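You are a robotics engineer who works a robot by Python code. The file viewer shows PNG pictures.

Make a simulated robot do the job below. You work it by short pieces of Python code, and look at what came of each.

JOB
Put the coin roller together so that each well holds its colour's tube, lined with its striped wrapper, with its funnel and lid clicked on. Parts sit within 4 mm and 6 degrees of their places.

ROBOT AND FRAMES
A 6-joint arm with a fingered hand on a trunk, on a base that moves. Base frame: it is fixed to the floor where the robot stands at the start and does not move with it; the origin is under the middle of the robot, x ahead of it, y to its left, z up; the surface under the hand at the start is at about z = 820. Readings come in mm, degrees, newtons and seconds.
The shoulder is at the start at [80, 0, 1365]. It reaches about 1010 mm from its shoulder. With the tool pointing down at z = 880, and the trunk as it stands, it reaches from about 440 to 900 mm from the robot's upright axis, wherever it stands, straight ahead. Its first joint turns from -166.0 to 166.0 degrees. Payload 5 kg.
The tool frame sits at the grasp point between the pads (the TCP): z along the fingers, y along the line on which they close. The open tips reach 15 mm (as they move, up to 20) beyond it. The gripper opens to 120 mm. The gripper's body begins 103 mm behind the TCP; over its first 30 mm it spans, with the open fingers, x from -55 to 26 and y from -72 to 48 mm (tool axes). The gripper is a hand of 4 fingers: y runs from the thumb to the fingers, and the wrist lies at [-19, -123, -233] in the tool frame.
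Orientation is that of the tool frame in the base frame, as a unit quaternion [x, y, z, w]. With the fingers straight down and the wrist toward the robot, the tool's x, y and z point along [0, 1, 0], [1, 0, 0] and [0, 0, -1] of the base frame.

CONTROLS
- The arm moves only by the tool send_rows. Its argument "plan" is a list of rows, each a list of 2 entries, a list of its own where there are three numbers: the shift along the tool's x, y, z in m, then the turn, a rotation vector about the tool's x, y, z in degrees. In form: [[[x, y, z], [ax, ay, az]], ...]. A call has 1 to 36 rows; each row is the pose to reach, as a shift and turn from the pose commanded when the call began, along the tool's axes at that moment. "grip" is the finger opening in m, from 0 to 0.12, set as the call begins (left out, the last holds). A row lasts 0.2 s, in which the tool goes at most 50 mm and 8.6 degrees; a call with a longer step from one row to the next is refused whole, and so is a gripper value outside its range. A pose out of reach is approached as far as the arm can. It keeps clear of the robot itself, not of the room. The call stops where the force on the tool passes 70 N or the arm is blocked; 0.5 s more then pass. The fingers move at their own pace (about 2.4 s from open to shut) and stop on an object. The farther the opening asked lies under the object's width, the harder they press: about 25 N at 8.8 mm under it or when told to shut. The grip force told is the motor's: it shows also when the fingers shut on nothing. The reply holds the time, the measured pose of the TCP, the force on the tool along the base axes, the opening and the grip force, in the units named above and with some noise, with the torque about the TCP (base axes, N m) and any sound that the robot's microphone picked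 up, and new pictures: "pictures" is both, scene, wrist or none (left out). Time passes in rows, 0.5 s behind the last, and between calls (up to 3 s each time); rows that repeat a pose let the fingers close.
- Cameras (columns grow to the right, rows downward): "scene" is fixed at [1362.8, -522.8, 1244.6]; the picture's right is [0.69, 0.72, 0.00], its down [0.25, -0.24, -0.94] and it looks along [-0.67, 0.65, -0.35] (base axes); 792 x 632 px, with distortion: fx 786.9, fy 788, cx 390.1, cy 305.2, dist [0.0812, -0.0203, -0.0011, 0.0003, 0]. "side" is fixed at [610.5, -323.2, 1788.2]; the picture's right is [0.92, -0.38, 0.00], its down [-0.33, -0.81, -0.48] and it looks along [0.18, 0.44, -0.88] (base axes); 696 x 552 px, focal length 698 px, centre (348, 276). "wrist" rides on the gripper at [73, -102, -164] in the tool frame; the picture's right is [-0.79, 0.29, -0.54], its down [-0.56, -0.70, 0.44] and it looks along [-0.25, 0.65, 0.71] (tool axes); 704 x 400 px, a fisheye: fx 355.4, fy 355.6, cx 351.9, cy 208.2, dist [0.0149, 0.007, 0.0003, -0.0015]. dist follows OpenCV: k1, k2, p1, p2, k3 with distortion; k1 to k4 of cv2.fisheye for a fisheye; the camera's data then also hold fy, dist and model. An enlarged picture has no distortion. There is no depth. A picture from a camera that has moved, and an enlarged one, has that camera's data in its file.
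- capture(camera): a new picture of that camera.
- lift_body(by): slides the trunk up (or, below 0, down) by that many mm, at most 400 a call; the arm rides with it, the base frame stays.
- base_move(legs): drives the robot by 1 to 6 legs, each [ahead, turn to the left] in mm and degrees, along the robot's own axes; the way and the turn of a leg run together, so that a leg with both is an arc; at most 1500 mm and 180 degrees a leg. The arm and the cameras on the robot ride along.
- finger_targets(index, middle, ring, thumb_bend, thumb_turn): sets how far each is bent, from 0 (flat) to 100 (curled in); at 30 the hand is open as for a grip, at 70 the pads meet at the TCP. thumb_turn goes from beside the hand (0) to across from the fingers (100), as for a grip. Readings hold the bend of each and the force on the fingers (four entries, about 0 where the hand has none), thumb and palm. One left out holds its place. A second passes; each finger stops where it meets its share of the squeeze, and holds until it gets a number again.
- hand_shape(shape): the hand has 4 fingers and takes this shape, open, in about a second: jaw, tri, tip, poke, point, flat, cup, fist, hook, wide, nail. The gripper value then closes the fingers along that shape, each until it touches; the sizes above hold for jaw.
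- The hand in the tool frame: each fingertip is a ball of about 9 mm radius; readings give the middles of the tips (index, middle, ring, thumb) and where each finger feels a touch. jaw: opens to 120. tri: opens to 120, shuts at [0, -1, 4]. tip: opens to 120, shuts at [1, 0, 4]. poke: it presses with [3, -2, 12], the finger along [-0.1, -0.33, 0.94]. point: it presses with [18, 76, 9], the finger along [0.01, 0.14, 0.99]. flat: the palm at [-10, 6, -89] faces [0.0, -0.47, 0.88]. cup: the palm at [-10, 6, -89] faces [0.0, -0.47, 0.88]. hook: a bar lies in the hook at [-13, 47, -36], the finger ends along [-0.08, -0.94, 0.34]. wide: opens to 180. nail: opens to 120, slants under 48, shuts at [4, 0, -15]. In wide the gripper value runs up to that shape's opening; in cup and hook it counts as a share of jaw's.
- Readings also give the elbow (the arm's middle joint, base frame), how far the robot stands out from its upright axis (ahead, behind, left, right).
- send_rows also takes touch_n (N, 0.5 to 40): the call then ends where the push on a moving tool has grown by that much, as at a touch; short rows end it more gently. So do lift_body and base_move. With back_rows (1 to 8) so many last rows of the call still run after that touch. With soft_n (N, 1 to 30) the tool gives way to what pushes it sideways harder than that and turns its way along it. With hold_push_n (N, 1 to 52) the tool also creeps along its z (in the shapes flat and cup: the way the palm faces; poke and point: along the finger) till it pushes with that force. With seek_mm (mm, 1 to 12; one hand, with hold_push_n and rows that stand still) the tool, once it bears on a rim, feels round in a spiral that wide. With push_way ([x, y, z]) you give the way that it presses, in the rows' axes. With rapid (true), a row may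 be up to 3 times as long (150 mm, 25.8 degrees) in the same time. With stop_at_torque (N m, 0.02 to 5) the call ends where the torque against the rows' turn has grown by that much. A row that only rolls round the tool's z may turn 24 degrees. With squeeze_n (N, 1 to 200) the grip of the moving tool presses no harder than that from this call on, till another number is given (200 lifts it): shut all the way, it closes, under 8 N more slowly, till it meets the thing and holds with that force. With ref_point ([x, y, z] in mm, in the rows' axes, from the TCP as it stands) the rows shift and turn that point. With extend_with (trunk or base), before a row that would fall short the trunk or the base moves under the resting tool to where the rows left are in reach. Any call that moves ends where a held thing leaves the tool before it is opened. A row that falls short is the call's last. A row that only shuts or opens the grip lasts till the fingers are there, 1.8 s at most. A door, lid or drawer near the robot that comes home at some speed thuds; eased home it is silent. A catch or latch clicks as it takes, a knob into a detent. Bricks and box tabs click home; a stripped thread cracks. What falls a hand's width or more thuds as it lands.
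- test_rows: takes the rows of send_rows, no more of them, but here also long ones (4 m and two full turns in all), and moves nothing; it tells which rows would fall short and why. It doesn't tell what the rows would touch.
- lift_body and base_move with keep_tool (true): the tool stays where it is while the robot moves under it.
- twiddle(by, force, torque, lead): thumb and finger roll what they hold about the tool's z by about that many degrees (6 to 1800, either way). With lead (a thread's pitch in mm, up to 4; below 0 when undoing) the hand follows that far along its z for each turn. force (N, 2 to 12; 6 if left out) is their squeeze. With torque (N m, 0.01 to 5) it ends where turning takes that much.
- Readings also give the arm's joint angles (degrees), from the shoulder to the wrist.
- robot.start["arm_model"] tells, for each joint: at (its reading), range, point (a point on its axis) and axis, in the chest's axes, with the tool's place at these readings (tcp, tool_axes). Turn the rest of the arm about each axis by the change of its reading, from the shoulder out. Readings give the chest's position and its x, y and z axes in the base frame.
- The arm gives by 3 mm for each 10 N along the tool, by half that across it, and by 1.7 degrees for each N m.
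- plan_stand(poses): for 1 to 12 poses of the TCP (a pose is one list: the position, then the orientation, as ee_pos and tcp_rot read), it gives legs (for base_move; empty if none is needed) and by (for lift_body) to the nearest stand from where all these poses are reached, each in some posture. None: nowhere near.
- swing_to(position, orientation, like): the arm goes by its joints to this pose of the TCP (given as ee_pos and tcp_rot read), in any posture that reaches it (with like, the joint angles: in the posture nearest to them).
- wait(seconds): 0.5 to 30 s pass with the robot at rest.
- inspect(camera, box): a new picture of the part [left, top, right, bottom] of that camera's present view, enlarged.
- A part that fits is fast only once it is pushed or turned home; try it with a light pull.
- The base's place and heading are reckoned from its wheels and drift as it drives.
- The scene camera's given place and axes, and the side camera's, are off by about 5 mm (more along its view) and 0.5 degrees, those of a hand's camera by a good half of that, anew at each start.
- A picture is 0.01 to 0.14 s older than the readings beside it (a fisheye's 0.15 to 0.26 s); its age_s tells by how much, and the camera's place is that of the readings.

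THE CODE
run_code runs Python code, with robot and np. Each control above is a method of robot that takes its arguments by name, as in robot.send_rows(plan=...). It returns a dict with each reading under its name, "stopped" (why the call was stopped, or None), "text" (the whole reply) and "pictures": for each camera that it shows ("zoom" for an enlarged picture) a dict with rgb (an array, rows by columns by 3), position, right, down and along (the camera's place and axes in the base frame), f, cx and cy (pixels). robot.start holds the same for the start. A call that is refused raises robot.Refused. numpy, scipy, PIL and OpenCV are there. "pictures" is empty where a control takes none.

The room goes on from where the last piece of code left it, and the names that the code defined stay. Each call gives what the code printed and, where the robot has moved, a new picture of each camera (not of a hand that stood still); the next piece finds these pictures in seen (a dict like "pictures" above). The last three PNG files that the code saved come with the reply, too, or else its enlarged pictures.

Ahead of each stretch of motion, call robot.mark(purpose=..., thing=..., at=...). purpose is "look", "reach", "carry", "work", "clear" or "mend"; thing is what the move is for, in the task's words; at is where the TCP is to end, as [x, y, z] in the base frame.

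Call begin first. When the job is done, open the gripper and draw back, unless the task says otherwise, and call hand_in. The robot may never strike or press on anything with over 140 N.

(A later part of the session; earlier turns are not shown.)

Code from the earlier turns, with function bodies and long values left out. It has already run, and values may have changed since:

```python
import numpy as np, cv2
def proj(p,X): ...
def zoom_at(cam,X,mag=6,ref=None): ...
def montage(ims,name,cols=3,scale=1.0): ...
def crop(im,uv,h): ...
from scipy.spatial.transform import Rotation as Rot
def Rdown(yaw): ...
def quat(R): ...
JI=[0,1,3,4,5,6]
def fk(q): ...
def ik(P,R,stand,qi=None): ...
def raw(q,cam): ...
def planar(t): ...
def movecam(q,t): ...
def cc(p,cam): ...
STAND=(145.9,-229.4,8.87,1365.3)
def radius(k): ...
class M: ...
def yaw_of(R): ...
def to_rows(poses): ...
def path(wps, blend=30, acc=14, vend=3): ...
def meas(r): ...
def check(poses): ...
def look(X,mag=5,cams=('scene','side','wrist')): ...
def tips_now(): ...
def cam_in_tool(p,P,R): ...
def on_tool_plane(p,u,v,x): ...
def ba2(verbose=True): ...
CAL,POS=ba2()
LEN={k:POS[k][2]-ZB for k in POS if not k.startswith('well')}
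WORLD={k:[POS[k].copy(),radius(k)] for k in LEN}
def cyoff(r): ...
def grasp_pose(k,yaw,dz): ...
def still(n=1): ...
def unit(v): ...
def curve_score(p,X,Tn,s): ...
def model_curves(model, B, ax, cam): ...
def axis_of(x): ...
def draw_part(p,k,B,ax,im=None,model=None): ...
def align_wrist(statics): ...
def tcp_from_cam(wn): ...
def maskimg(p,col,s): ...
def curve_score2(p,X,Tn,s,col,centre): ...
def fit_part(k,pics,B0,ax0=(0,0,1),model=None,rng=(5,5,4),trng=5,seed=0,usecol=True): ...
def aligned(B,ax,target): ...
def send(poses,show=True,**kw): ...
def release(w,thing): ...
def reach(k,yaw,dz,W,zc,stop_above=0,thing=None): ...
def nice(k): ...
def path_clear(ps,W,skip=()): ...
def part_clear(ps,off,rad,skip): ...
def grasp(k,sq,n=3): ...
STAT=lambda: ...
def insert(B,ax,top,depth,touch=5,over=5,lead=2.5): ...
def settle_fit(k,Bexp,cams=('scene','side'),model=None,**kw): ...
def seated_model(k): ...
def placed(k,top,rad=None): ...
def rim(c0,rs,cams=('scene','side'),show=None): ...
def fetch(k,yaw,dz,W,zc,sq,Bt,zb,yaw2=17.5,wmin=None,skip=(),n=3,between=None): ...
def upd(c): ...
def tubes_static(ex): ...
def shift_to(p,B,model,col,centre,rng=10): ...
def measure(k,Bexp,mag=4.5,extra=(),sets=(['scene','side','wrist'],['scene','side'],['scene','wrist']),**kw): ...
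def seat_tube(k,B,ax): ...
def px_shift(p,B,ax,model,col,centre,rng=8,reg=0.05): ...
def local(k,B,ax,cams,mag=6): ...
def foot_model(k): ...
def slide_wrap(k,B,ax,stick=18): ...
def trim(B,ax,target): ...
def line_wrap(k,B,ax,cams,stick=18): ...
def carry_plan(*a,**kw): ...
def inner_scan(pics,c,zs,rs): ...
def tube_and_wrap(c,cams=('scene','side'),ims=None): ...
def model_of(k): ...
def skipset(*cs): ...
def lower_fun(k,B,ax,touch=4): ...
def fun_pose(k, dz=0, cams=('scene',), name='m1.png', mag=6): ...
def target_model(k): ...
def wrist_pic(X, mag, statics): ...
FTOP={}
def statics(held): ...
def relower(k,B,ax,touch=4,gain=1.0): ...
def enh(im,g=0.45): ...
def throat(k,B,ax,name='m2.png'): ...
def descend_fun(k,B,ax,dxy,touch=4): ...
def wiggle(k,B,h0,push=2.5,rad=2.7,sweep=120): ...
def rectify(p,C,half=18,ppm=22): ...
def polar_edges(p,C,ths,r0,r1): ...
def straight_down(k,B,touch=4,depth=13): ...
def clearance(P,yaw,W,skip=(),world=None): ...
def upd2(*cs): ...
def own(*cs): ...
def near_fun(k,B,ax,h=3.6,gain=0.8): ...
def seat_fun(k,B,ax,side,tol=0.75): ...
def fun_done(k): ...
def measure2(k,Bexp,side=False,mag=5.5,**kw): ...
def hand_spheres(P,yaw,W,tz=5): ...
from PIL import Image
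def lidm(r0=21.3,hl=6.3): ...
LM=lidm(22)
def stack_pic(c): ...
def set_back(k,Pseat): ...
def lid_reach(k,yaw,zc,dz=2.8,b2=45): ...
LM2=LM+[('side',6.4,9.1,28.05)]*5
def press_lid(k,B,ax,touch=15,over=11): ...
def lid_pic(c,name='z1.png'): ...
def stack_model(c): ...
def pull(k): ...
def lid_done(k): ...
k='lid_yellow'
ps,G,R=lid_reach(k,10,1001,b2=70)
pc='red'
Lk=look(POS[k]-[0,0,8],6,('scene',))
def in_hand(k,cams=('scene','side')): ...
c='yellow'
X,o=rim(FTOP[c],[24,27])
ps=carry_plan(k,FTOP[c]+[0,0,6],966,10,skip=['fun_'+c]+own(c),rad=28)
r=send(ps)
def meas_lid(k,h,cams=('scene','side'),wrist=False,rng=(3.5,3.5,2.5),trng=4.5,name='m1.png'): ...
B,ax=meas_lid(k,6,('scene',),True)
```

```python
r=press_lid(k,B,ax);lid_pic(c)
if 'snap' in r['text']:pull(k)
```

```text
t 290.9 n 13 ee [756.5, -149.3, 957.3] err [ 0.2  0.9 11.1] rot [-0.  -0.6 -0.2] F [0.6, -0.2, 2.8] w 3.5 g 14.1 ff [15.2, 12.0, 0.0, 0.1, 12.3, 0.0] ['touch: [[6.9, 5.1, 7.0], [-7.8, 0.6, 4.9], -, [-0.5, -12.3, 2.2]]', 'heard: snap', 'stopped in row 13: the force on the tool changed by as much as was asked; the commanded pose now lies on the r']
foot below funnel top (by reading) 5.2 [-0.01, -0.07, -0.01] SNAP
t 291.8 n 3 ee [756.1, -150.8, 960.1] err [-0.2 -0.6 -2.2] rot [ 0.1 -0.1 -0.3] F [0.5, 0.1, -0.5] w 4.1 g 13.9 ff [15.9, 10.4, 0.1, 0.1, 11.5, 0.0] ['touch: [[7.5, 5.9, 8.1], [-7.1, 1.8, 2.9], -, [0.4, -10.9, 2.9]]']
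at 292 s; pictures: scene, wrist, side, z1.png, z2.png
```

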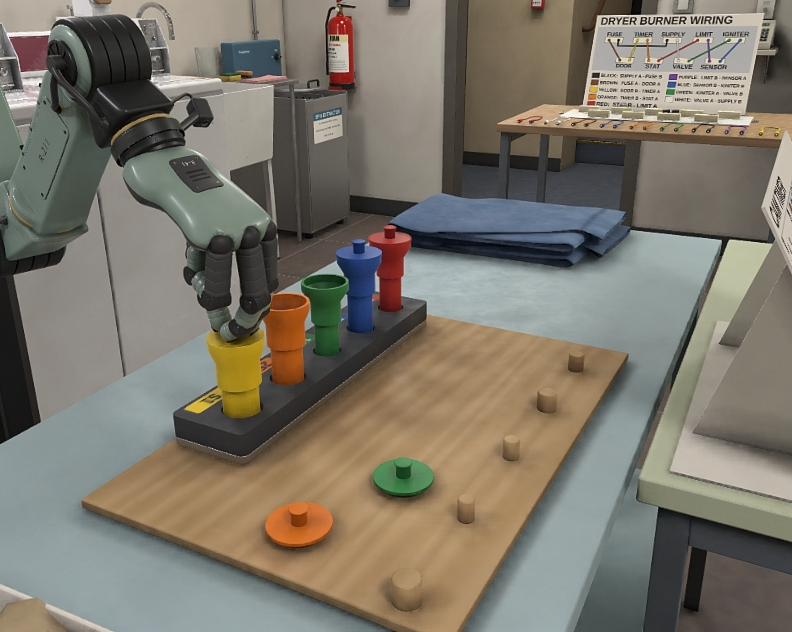

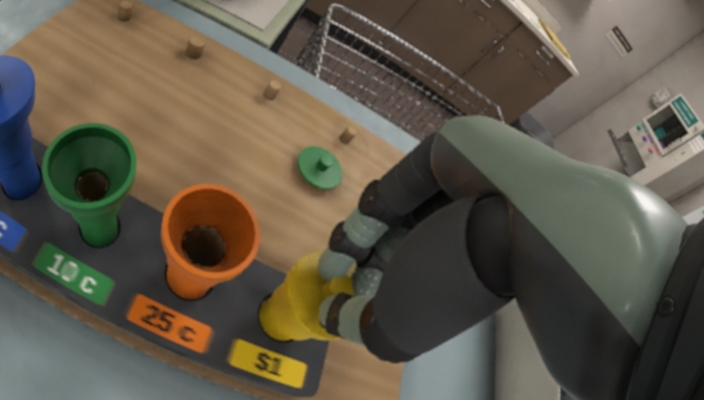

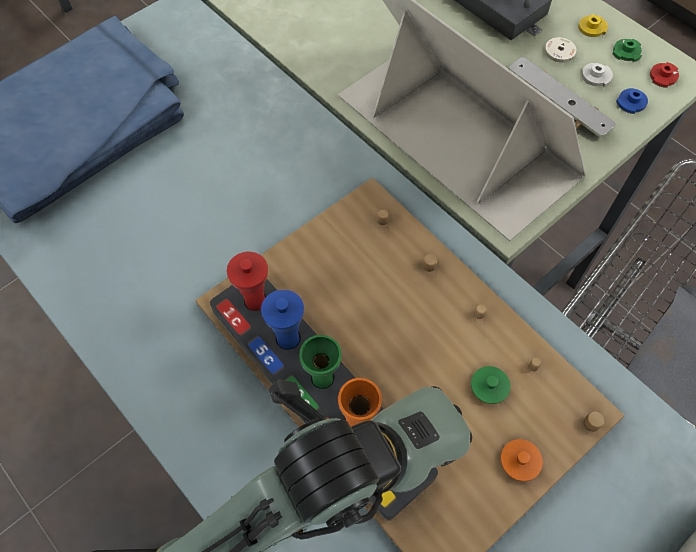

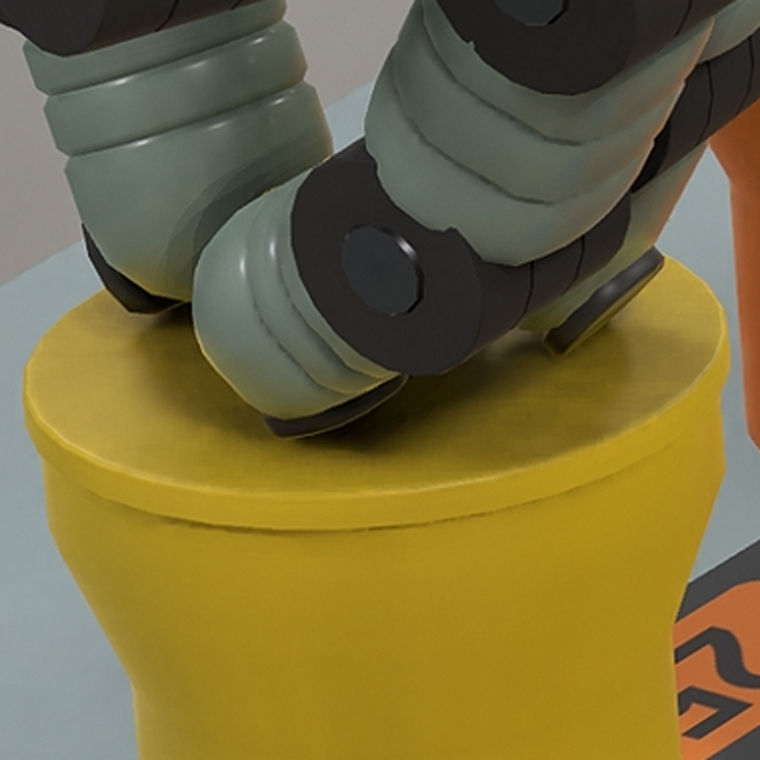

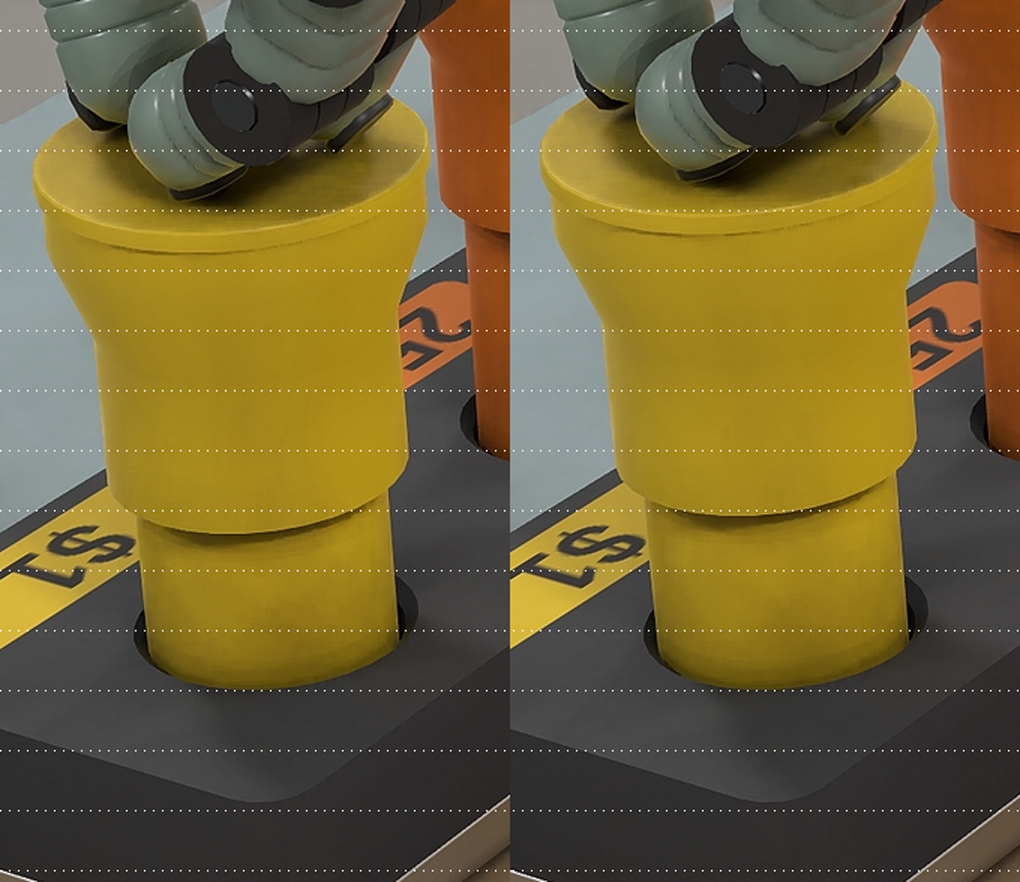

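```python
def lid_done(k,w=30):
    c=k.split('_')[1];placed(k,FTOP[c]+[0,0,3],28);WORLD['knob_'+c]=[FTOP[c]+[0,0,17],8]
    robot.mark(purpose='clear',thing=nice(k),at=(M.P+[0,0,25]).round().tolist())
    return send([(M.P+[0,0,1.0],M.R)],grip=w)
r=set_back(k,M.Pseat);lid_done(k)
k='lid_green'
for yaw in(0,10,20,30,40):
    ps,G,R=lid_reach(k,yaw,980,b2=60)
    q,e,pts=ik(G,R,STAND,np.array(M.last['joint angles'])[JI]);print(yaw,q.round(),np.round(pts).tolist())
```

```text
t 293.2 n 3 ee [756.6, -150.2, 956.1] err [ 0.3 -0.  -0.9] rot [ 0.2 -0.2 -0.3] F [0.2, 0.7, 0.4] w 4.1 g 14.0 ff [17.4, 10.2, 0.0, 0.0, 11.8, 0.0] ['touch: [[7.3, 6.1, 8.3], [-6.9, 0.8, 3.7], -, [0.8, -11.1, 1.5]]', 'stopped in row 3: the force on the tool changed by as much as was asked; the commanded pose now lies on the ro']
stopped in row 3: the force on the tool changed by as much as was asked; the commanded pose now lies on the row's line, as far along as the tool got
t 294.9 n 1 ee [756.1, -149.1, 957.5] err [-0.2  1.1  0.4] rot [-0.1 -0.1 -0.2] F [-0.2, -0.4, 0.3] w 31.8 g 0.0 ff [0.1, 0.0, 0.0, 0.0, 0.1, 0.0] []
13 ik [] clear (20.0, 'peg_green') (12.3, 'knob_yellow')
0 [ -2.  32.  73.  -7. -69.  11.] [[225.0, -217.0, 1470.0], [225.0, -217.0, 1365.0], [468.0, -172.0, 1040.0], [581.0, -151.0, 1031.0], [801.0, -110.0, 1091.0], [843.0, -110.0, 1035.0]]
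13 ik [] clear (18.5, 'peg_green') (11.9, 'knob_yellow')
10 [  0.  32.  73.   1. -68.  -2.] [[225.0, -217.0, 1470.0], [225.0, -217.0, 1365.0], [471.0, -181.0, 1041.0], [585.0, -164.0, 1032.0], [806.0, -132.0, 1091.0], [848.0, -124.0, 1035.0]]
13 ik [] clear (17.9, 'peg_green') (11.7, 'knob_yellow')
20 [  3.  33.  71.   9. -68. -14.] [[225.0, -217.0, 1470.0], [225.0, -217.0, 1365.0], [478.0, -189.0, 1045.0], [592.0, -176.0, 1034.0], [815.0, -152.0, 1091.0], [854.0, -137.0, 1035.0]]
13 ik [] clear (19.4, 'peg_green') (11.0, 'knob_yellow')
30 [  4.  35.  68.  16. -69. -27.] [[225.0, -217.0, 1470.0], [225.0, -217.0, 1365.0], [488.0, -196.0, 1053.0], [602.0, -187.0, 1040.0], [827.0, -170.0, 1091.0], [864.0, -149.0, 1035.0]]
13 ik [] clear (22.8, 'peg_green') (11.7, 'knob_yellow')
40 [  6.  37.  64.  23. -71. -39.] [[225.0, -217.0, 1470.0], [225.0, -217.0, 1365.0], [502.0, -203.0, 1065.0], [616.0, -197.0, 1047.0], [842.0, -186.0, 1091.0], [874.0, -158.0, 1035.0]]
at 295 s; pictures: scene, wrist, side
```

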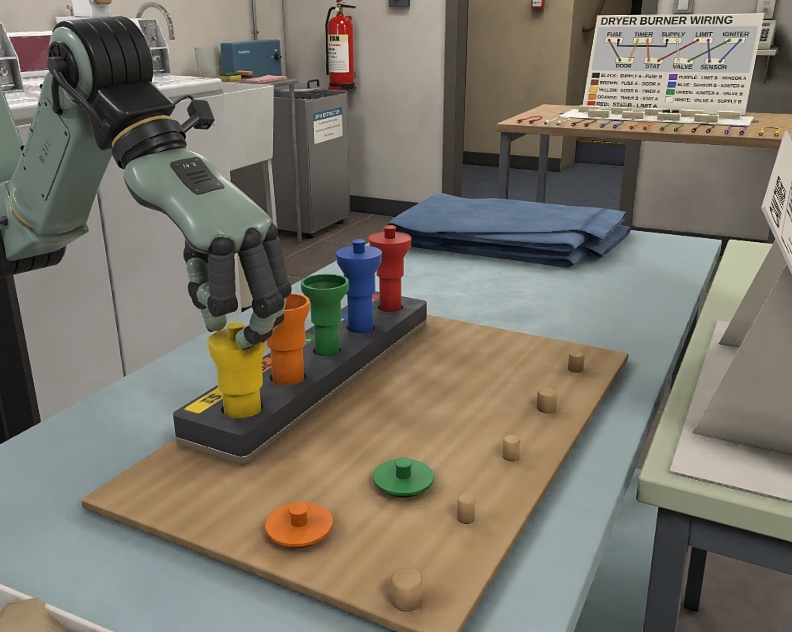

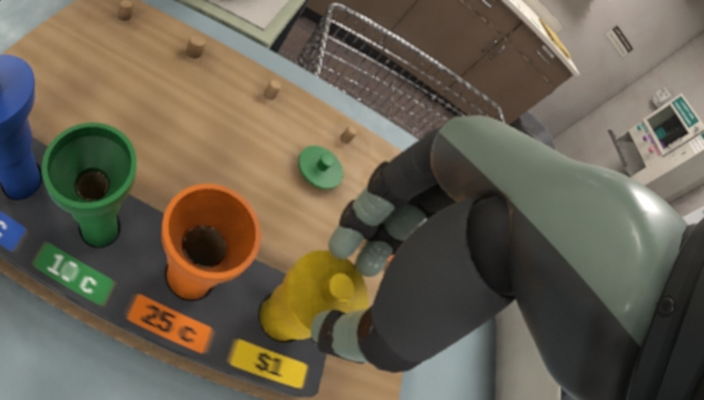

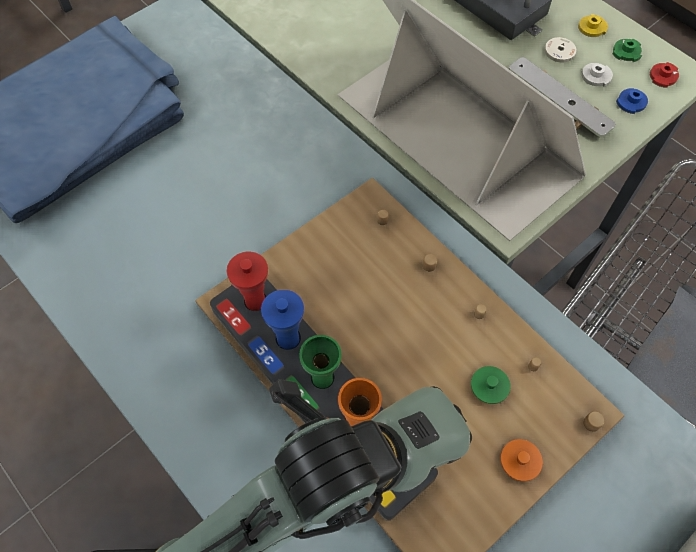

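```python
k='lid_green';c='green';ps,G,R=lid_reach(k,10,980,b2=60)
robot.mark(purpose='reach',thing=nice(k),at=G.round().tolist())
r=send(ps,grip=26);assert not r['stopped']
r=grasp(k,14,4)
assert r['grip_width']>3 and min(r['finger forces'][0],r['finger forces'][1],r['finger forces'][4])>2
X,o=rim(FTOP[c],[24,27]);print(X-FTOP[c],[round(t[1]) for t in o])
B,ax=in_hand(k)
```

```text
13 ik [] clear (18.5, 'peg_green') (11.9, 'knob_yellow')
t 297.9 n 13 ee [924.3, -92.6, 859.3] err [ 0.6 -1.6  1.6] rot [-0.1 -0.2 -0.2] F [0.1, -0.7, 0.1] w 27.7 g 0.2 ff [0.0, 0.0, 0.1, 0.0, 0.0, 0.0] []
t 300.2 n 4 ee [924.3, -92.6, 859.2] err [ 0.6 -1.6  1.5] rot [-0.1 -0.2 -0.2] F [0.1, 0.0, 0.1] w 8.5 g 11.7 ff [5.4, 4.9, 0.0, 0.0, 9.5, 0.0] ['mean force: [-0.06, 0.06, 0.15]', 'touch: [[6.3, 7.5, 4.1], [-6.4, 7.8, 4.4], -, [0.5, -7.3, 4.5]]']
tips [[11.9, 10.6, 3.2], [-11.5, 11.3, 4.3], [-32.8, -6.2, -75.4], [0.1, -13.0, 3.2]]
[ 0.45190849  0.96667679 -0.80813857] [3, 6]
moved [-0.52  1.25 -0.48] vs guess [-0.07  1.13 -1.18] tilt [-0.78 -0.67] 1325
at 300 s; pictures: scene, wrist, side, z1.png
```

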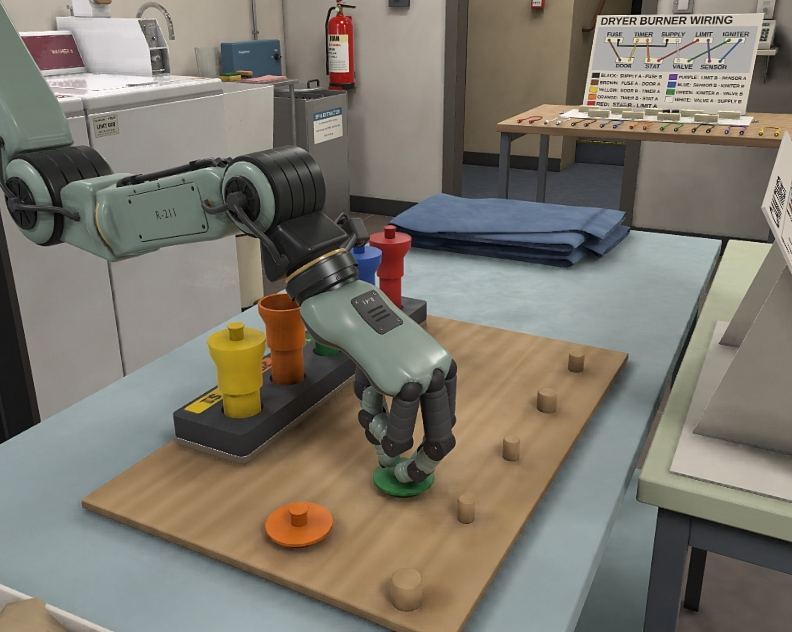

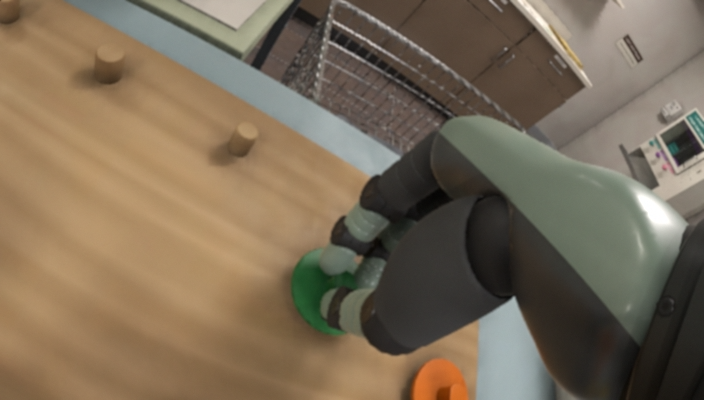

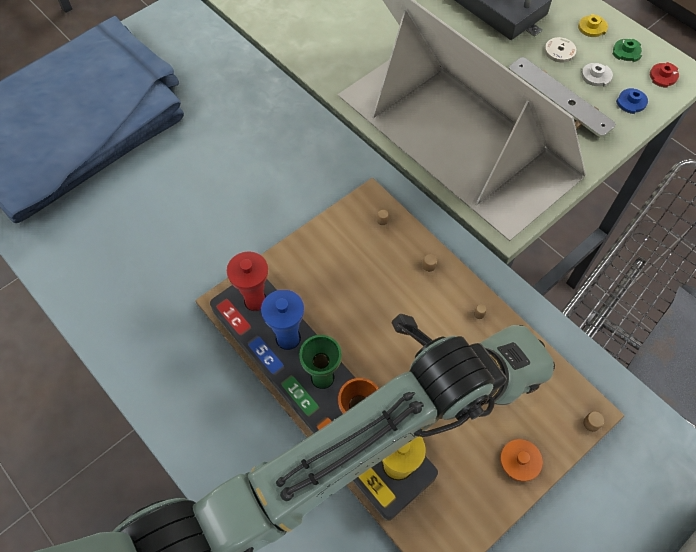

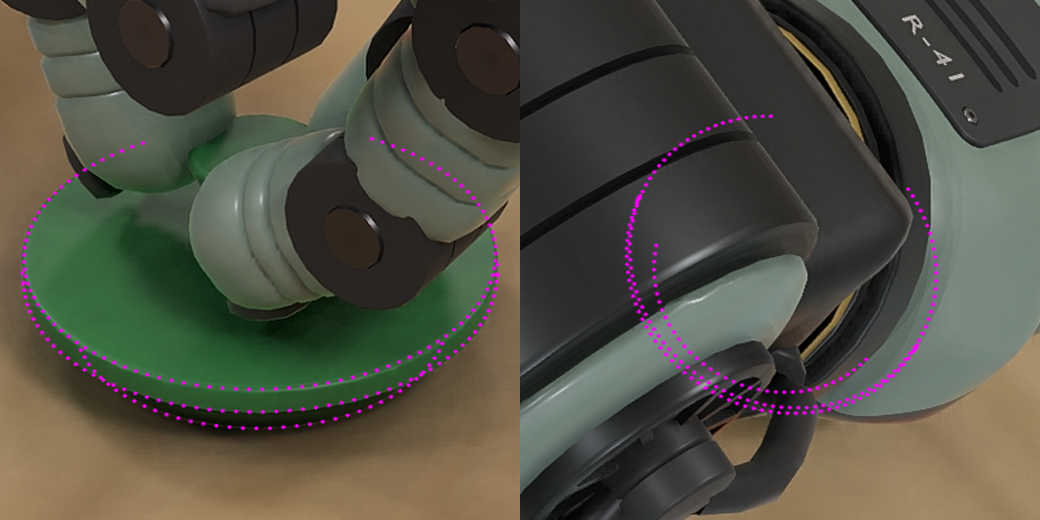

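```python
wn=robot.capture(camera='wrist')['pictures']['wrist']
pw=zoom_at('wrist',POS[k]-[0,0,8],4,ref={'wrist':wn})
Pm,Rm=meas(M.last)
B2,ax2=fit_part(k,[pw],POS[k]-[0,0,LEN[k]],model=[('ring',9.3,27.8,110),('ring',23.2,8,180)],rng=(3,3,3),trng=0)
print('foot in tool',Rm.T@(B2-Pm))
Image.fromarray(pw['rgb']).resize((900,900)).save('z2.png')
p=look(POS[k]-[0,0,6],6,('scene',))['scene'];Image.fromarray(cv2.resize(crop(p['rgb'],proj(p,POS[k]-[0,0,6]),170),None,fx=2.6,fy=2.6,interpolation=cv2.INTER_CUBIC)).save('z1.png')
```

```text
foot in tool [-1.49454084  1.39223822 32.25945707]
at 300 s; pictures: z2.png, z1.png
```

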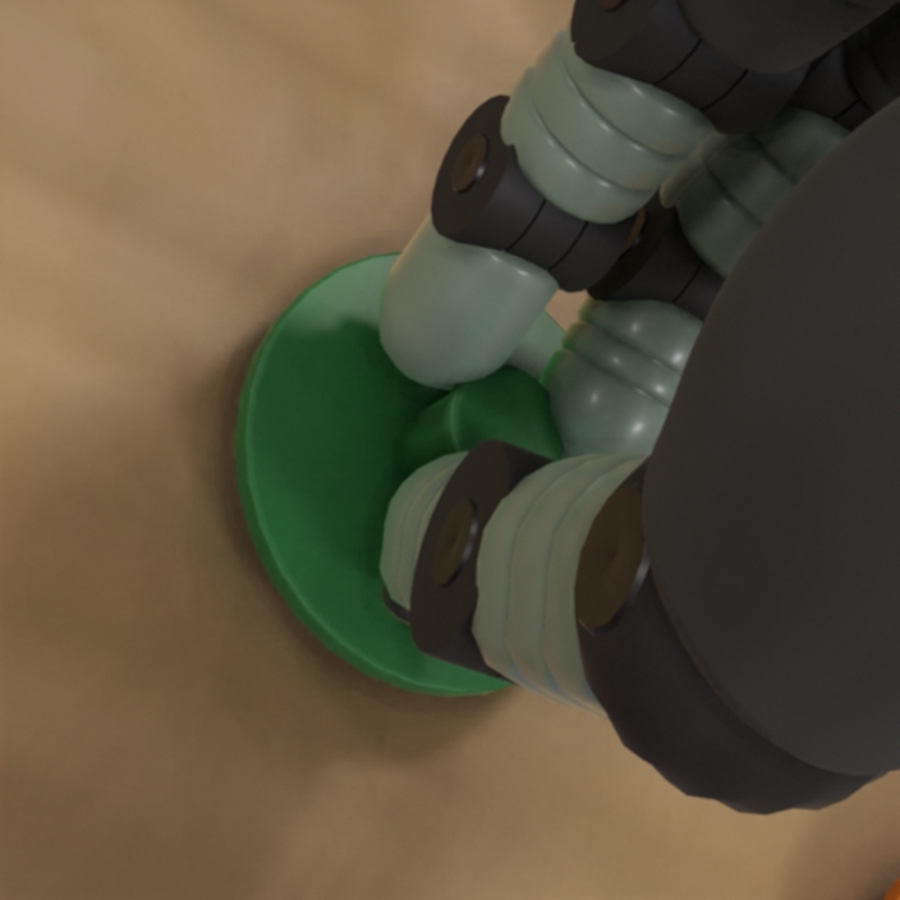

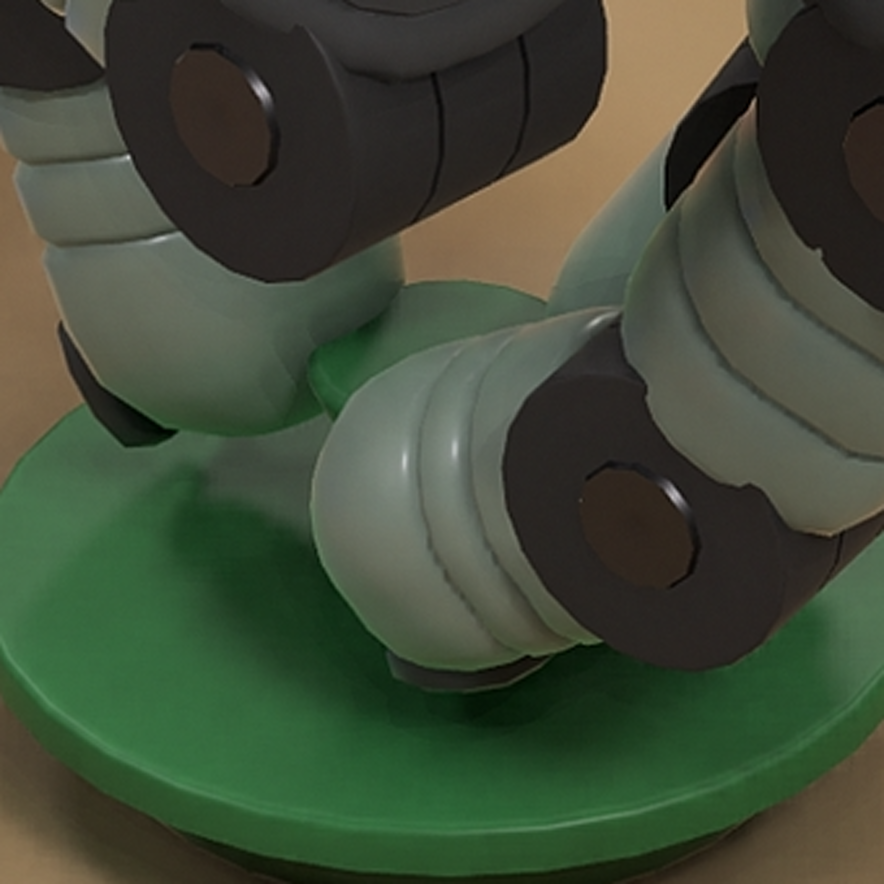

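```python
M.off=np.r_[(POS[k]+[-.3,.3,0])[:2],POS[k][2]-LEN[k]]-M.P
ps=carry_plan(k,FTOP[c]+[0,0,6.5],972,10,skip=['fun_'+c]+own(c),rad=28)
assert part_clear(ps,M.off,28,[k,'fun_'+c]+own(c))[0]>8
robot.mark(purpose='carry',thing=nice(k),at=ps[-1][0].round().tolist())
r=send(ps);print(r['fingertips'])
B,ax=meas_lid(k,6.5,('scene','side'))
```

```text
part clearance (19.6, 'fun_orange') hand (24.9, 'peg_green')
t 303.6 n 15 ee [705.0, 1.8, 982.9] err [ 0.6 -0.3 -0.6] rot [-0.1 -0.2 -0.2] F [0.1, -0.7, 0.6] w 5.5 g 13.9 ff [8.0, 7.2, 0.0, 0.1, 9.3, 0.0] ['touch: [[7.2, 5.9, 4.7], [-6.1, 5.9, 5.0], -, [1.3, -5.7, 7.0]]']
[[12.3, 10.3, 5.1], [-10.7, 9.5, 3.7], [-33.8, -4.5, -77.1], [0.3, -13.1, 2.5]]
[(1278, [-0.5, -2.3, 6.4]), (1279, [-0.4, -2.4, 6.3]), (1259, [-0.3, -2.0, 4.3]), (1254, [-0.3, -1.9, 4.2])]
lid_green foot-funnel top [-0.42 -2.37  6.28] tilt [-2.1  -3.68] 1279
at 304 s; pictures: scene, wrist, side, m1.png
```

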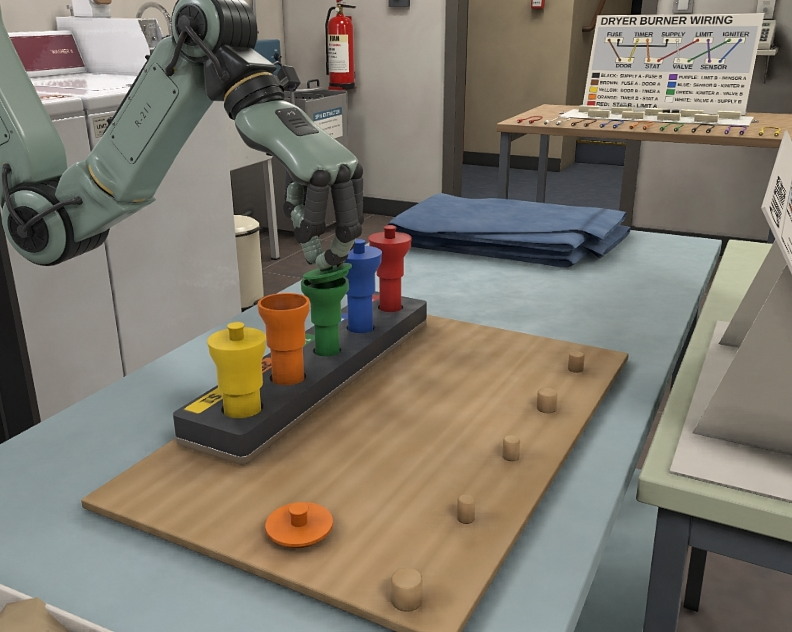

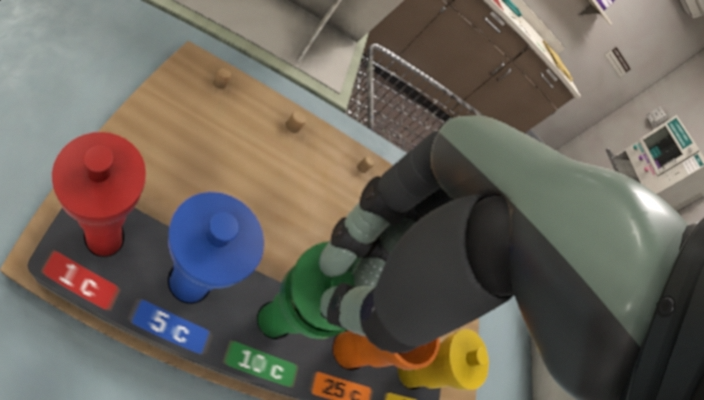

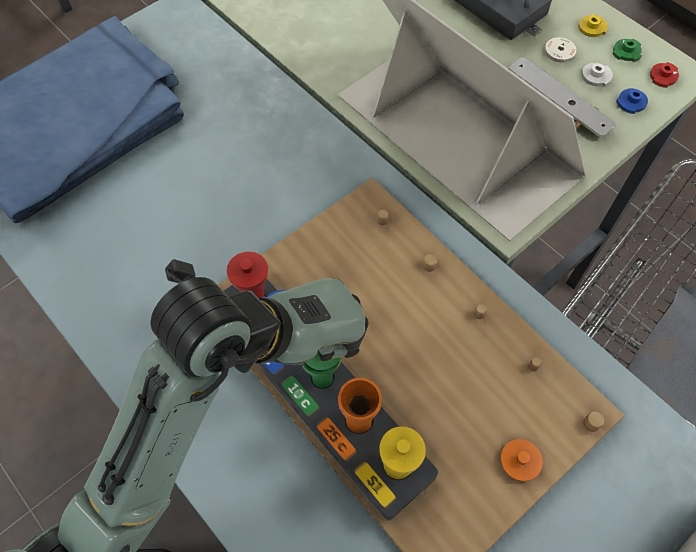

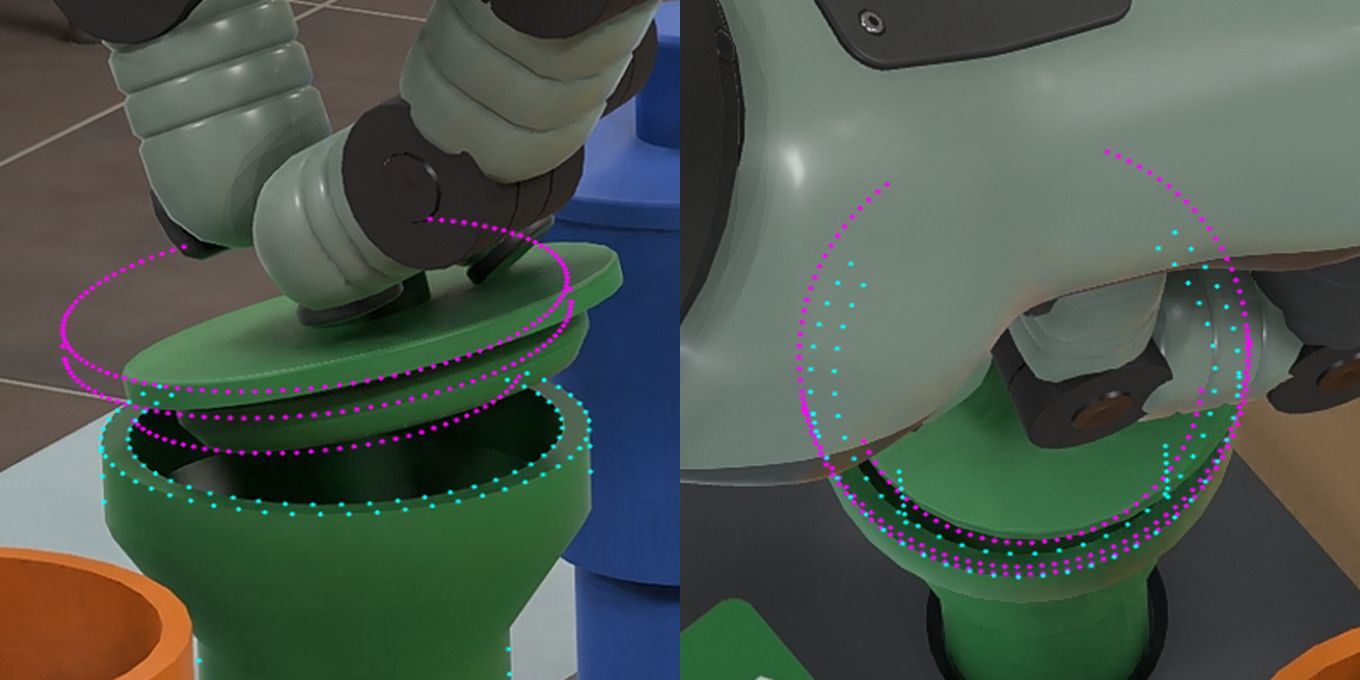

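```python
X=FTOP[c]+[2,1,10]
pics=list(look(X,6,('scene','side')).values())+[wrist_pic(X,3,statics(k))]
out=[]
for seed in range(5):
    B,ax=fit_part(k,pics,FTOP[c]+[4,2,6.5],ax0=unit([-.22,-.1,1]),model=LM2,rng=(4,4,3),trng=9,seed=seed);out.append((fit_part.score,B,ax))
    print(round(fit_part.score),(B-FTOP[c]).round(2),np.degrees(np.arcsin(ax[:2])).round(2))
s,B,ax=max(out,key=lambda t:t[0])
montage([cv2.resize(crop(draw_part(p,k,B,ax,model=LM+[('ring',23.2,8,180)]),proj(p,X),190),None,fx=1.4,fy=1.4,interpolation=cv2.INTER_CUBIC) for p in pics],'m1.png',3)
Image.fromarray(pics[2]['rgb']).save('z2.png')
```

```text
wrist corr [0.19 0.49 0.44 0.16 0.06 0.04] 12
2601 [5.26 1.66 5.09] [-14.81  -2.96]
2601 [5.26 1.66 5.09] [-14.81  -2.96]
2601 [5.26 1.66 5.09] [-14.81  -2.96]
2601 [5.26 1.66 5.09] [-14.8   -2.96]
2601 [5.26 1.66 5.09] [-14.81  -2.97]
at 304 s; pictures: m1.png, z2.png
```

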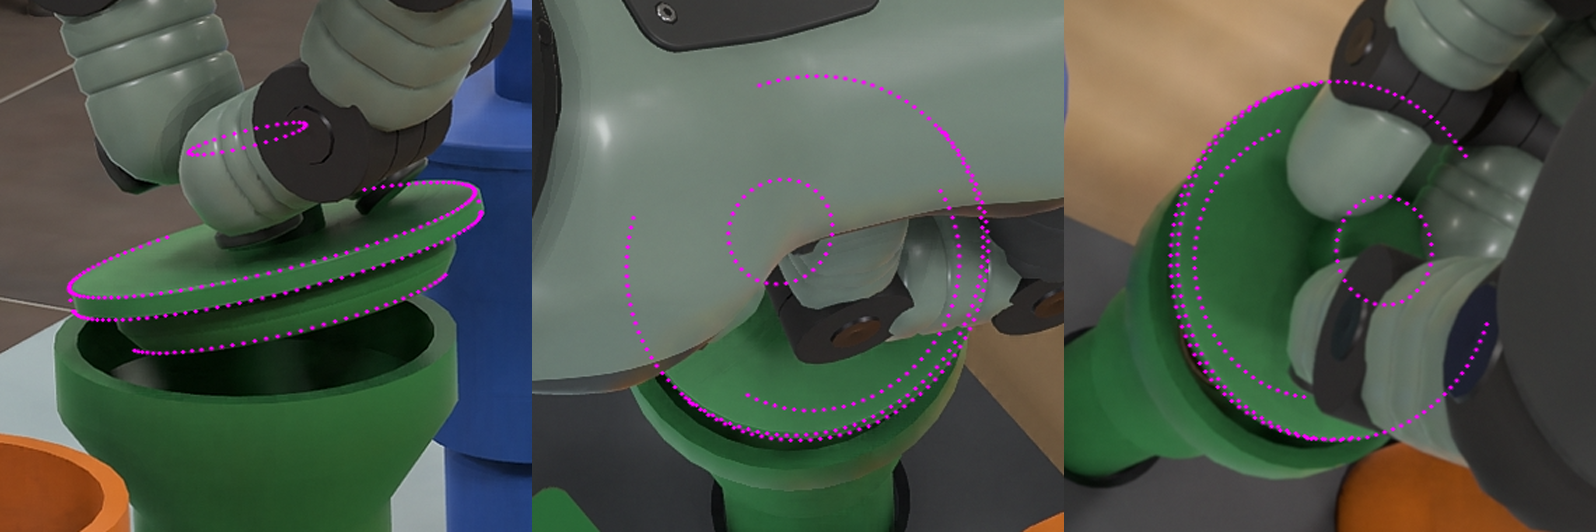

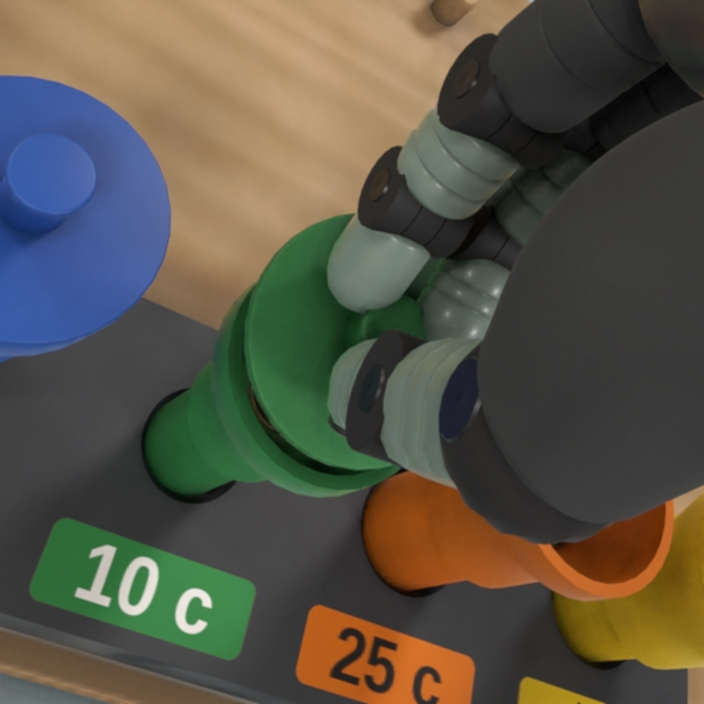

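```python
print(M.last['joint angles'])
for hh in(6,3,-6.3):
    Pa,Ra=aligned(B,ax,FTOP[c]+[0,0,hh])
    q,e,pts=ik(Pa,Ra,STAND,np.array(M.last['joint angles'])[JI]);print(hh,Pa.round(1),q.round(1),round(e,2))
Pa,Ra=aligned(B,ax,FTOP[c]+[0,0,4.5])
rv=Rot.from_matrix(Ra@M.R.T).as_rotvec();Bt=FTOP[c]+[0,0,4.5]
def tilt_rows(ts):
    o=[]
    for t in ts:
        Rc=Rot.from_rotvec(rv*t).as_matrix();o.append((B+(Bt-B)*t+Rc@(M.P-B),Rc@M.R))
    return o
ps=tilt_rows([.1,.3,.55,.78,.94,1,1])
print(robot.test_rows(plan=to_rows(ps+[(Pa-[0,0,14],Ra)]))['text'])
# hand spheres in the tilted pose against neighbours
hs=[(M.R.T@(cc_-M.P),r_) for cc_,r_ in hand_spheres(M.P,yaw_of(M.R),8)]
for dz in(0,-11):
    best=min((np.hypot(max(np.hypot(*((Pa+[0,0,dz]+Ra@cc_)-T)[:2])-rr,0),max((Pa+[0,0,dz]+Ra@cc_)[2]-T[2],0))-r_,kk) for kk,(T,rr) in WORLD.items() if kk!=k for cc_,r_ in hs);print(best)
```

```text
[-17.6, 16.1, 0.0, 123.0, -10.4, -103.0, 11.0]
6 [706.4   1.9 985.2] [ -15.2   25.   112.7   -6.1 -115.    10.2] 5.74
3 [706.4   1.9 982.2] [ -15.2   24.9  112.4   -6.1 -115.    10.2] 4.18
-6.3 [706.4   1.9 972.9] [ -15.3   24.7  111.5   -6.1 -114.8   10.4] 0.0
would fall short: row 7 (row 7: joint 5 at its end (1 is at the shoulder); short by 3.0 mm and 1.0 degrees; another posture of the arm reaches the last pose; with extend_with the robot looks for a place from which the rows are in reach)
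fingertips at the last pose, as now bent (base frame): [[713.0, 15.0, 963.0], [717.0, -8.0, 964.0], [728.0, -28.0, 1046.0], [694.0, 0.0, 971.0]]
(np.float64(14.892281517089486), 'fun_green')
(np.float64(3.8922815170894864), 'fun_green')
at 304 s; pictures: scene, wrist, side
```

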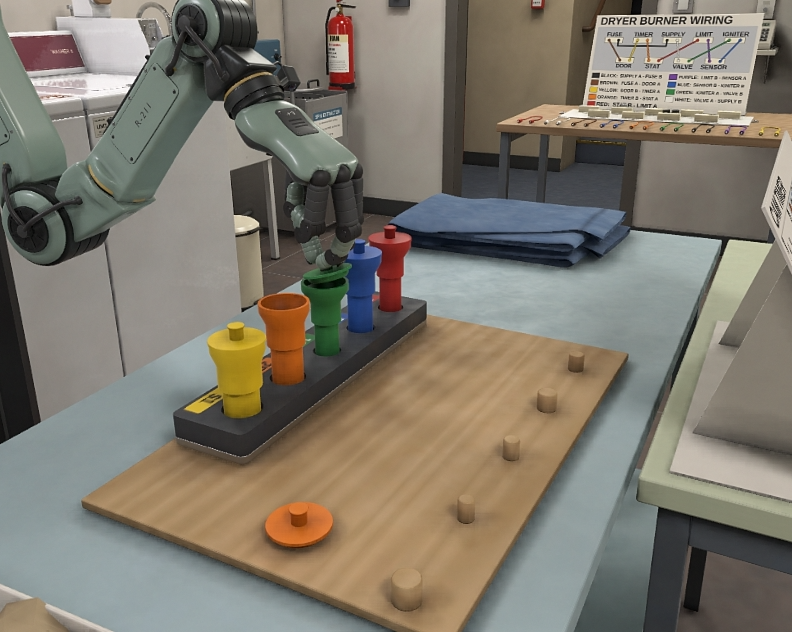

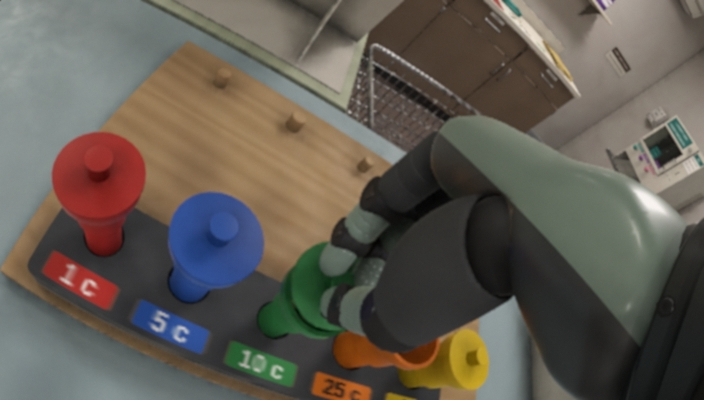

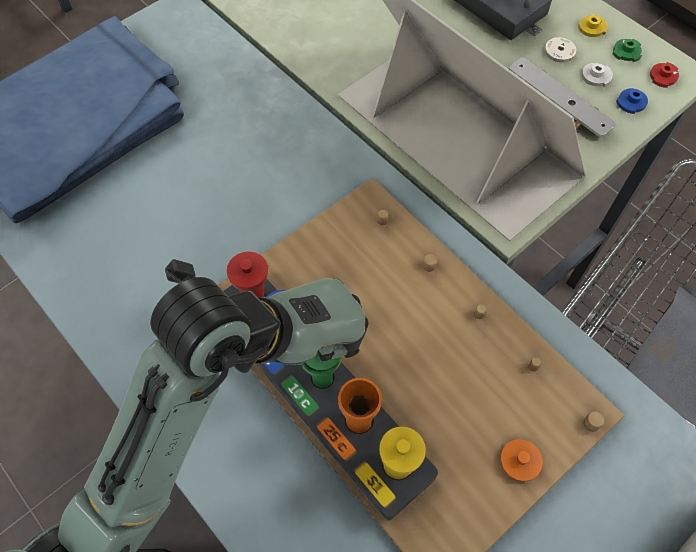

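```python
rv=rv*0.87;ps=tilt_rows([.1,.3,.55,.78,.94,1,1])
t=robot.test_rows(plan=to_rows(ps));print(t['text']);print(ik(*ps[-1],STAND,np.array(M.last['joint angles'])[JI])[:2])
assert 'would fall short' not in t['text']
robot.mark(purpose='mend',thing='green lid',at=ps[-1][0].round().tolist())
r=send(ps);print(r['joint angles'],r['fingertips'])
B,ax=meas_lid(k,4.5,('scene',),True,trng=6)
```

```text
every row is in reach
fingertips at the last pose, as now bent (base frame): [[712.0, 15.0, 977.0], [717.0, -8.0, 979.0], [724.0, -28.0, 1061.0], [693.0, 0.0, 985.0]]
(array([ -15.52418322,   24.45831339,  113.77225291,   -6.6736195 ,
       -114.96827345,   10.21354755]), np.float64(1.819336730965335e-10))
t 305.0 n 7 ee [706.7, 1.7, 984.4] err [ 1.2 -0.1  0.7] rot [ 0.  -0.2 -0.2] F [0.4, 0.4, -0.2] w 5.5 g 13.9 ff [8.1, 7.1, 0.0, 0.0, 9.2, 0.0] ['touch: [[6.6, 5.9, 4.0], [-6.7, 6.7, 5.1], -, [0.7, -5.8, 5.8]]']
[-15.6, 24.3, 0.0, 114.2, -6.9, -115.0, 10.3] [[12.3, 10.3, 5.1], [-10.7, 9.5, 3.7], [-33.8, -4.5, -77.1], [0.3, -13.1, 2.5]]
wrist corr [-0.21  1.72  0.09  0.44 -0.11  0.21] 12
[(1763, [1.5, 0.2, 5.3]), (1715, [-1.0, 2.9, 4.2]), (1715, [-1.0, 2.9, 4.2]), (1763, [1.5, 0.2, 5.2])]
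lid_green foot-funnel top [1.54 0.2  5.24] tilt [-2.29 -0.54] 1763
at 305 s; pictures: scene, wrist, side, m1.png
```

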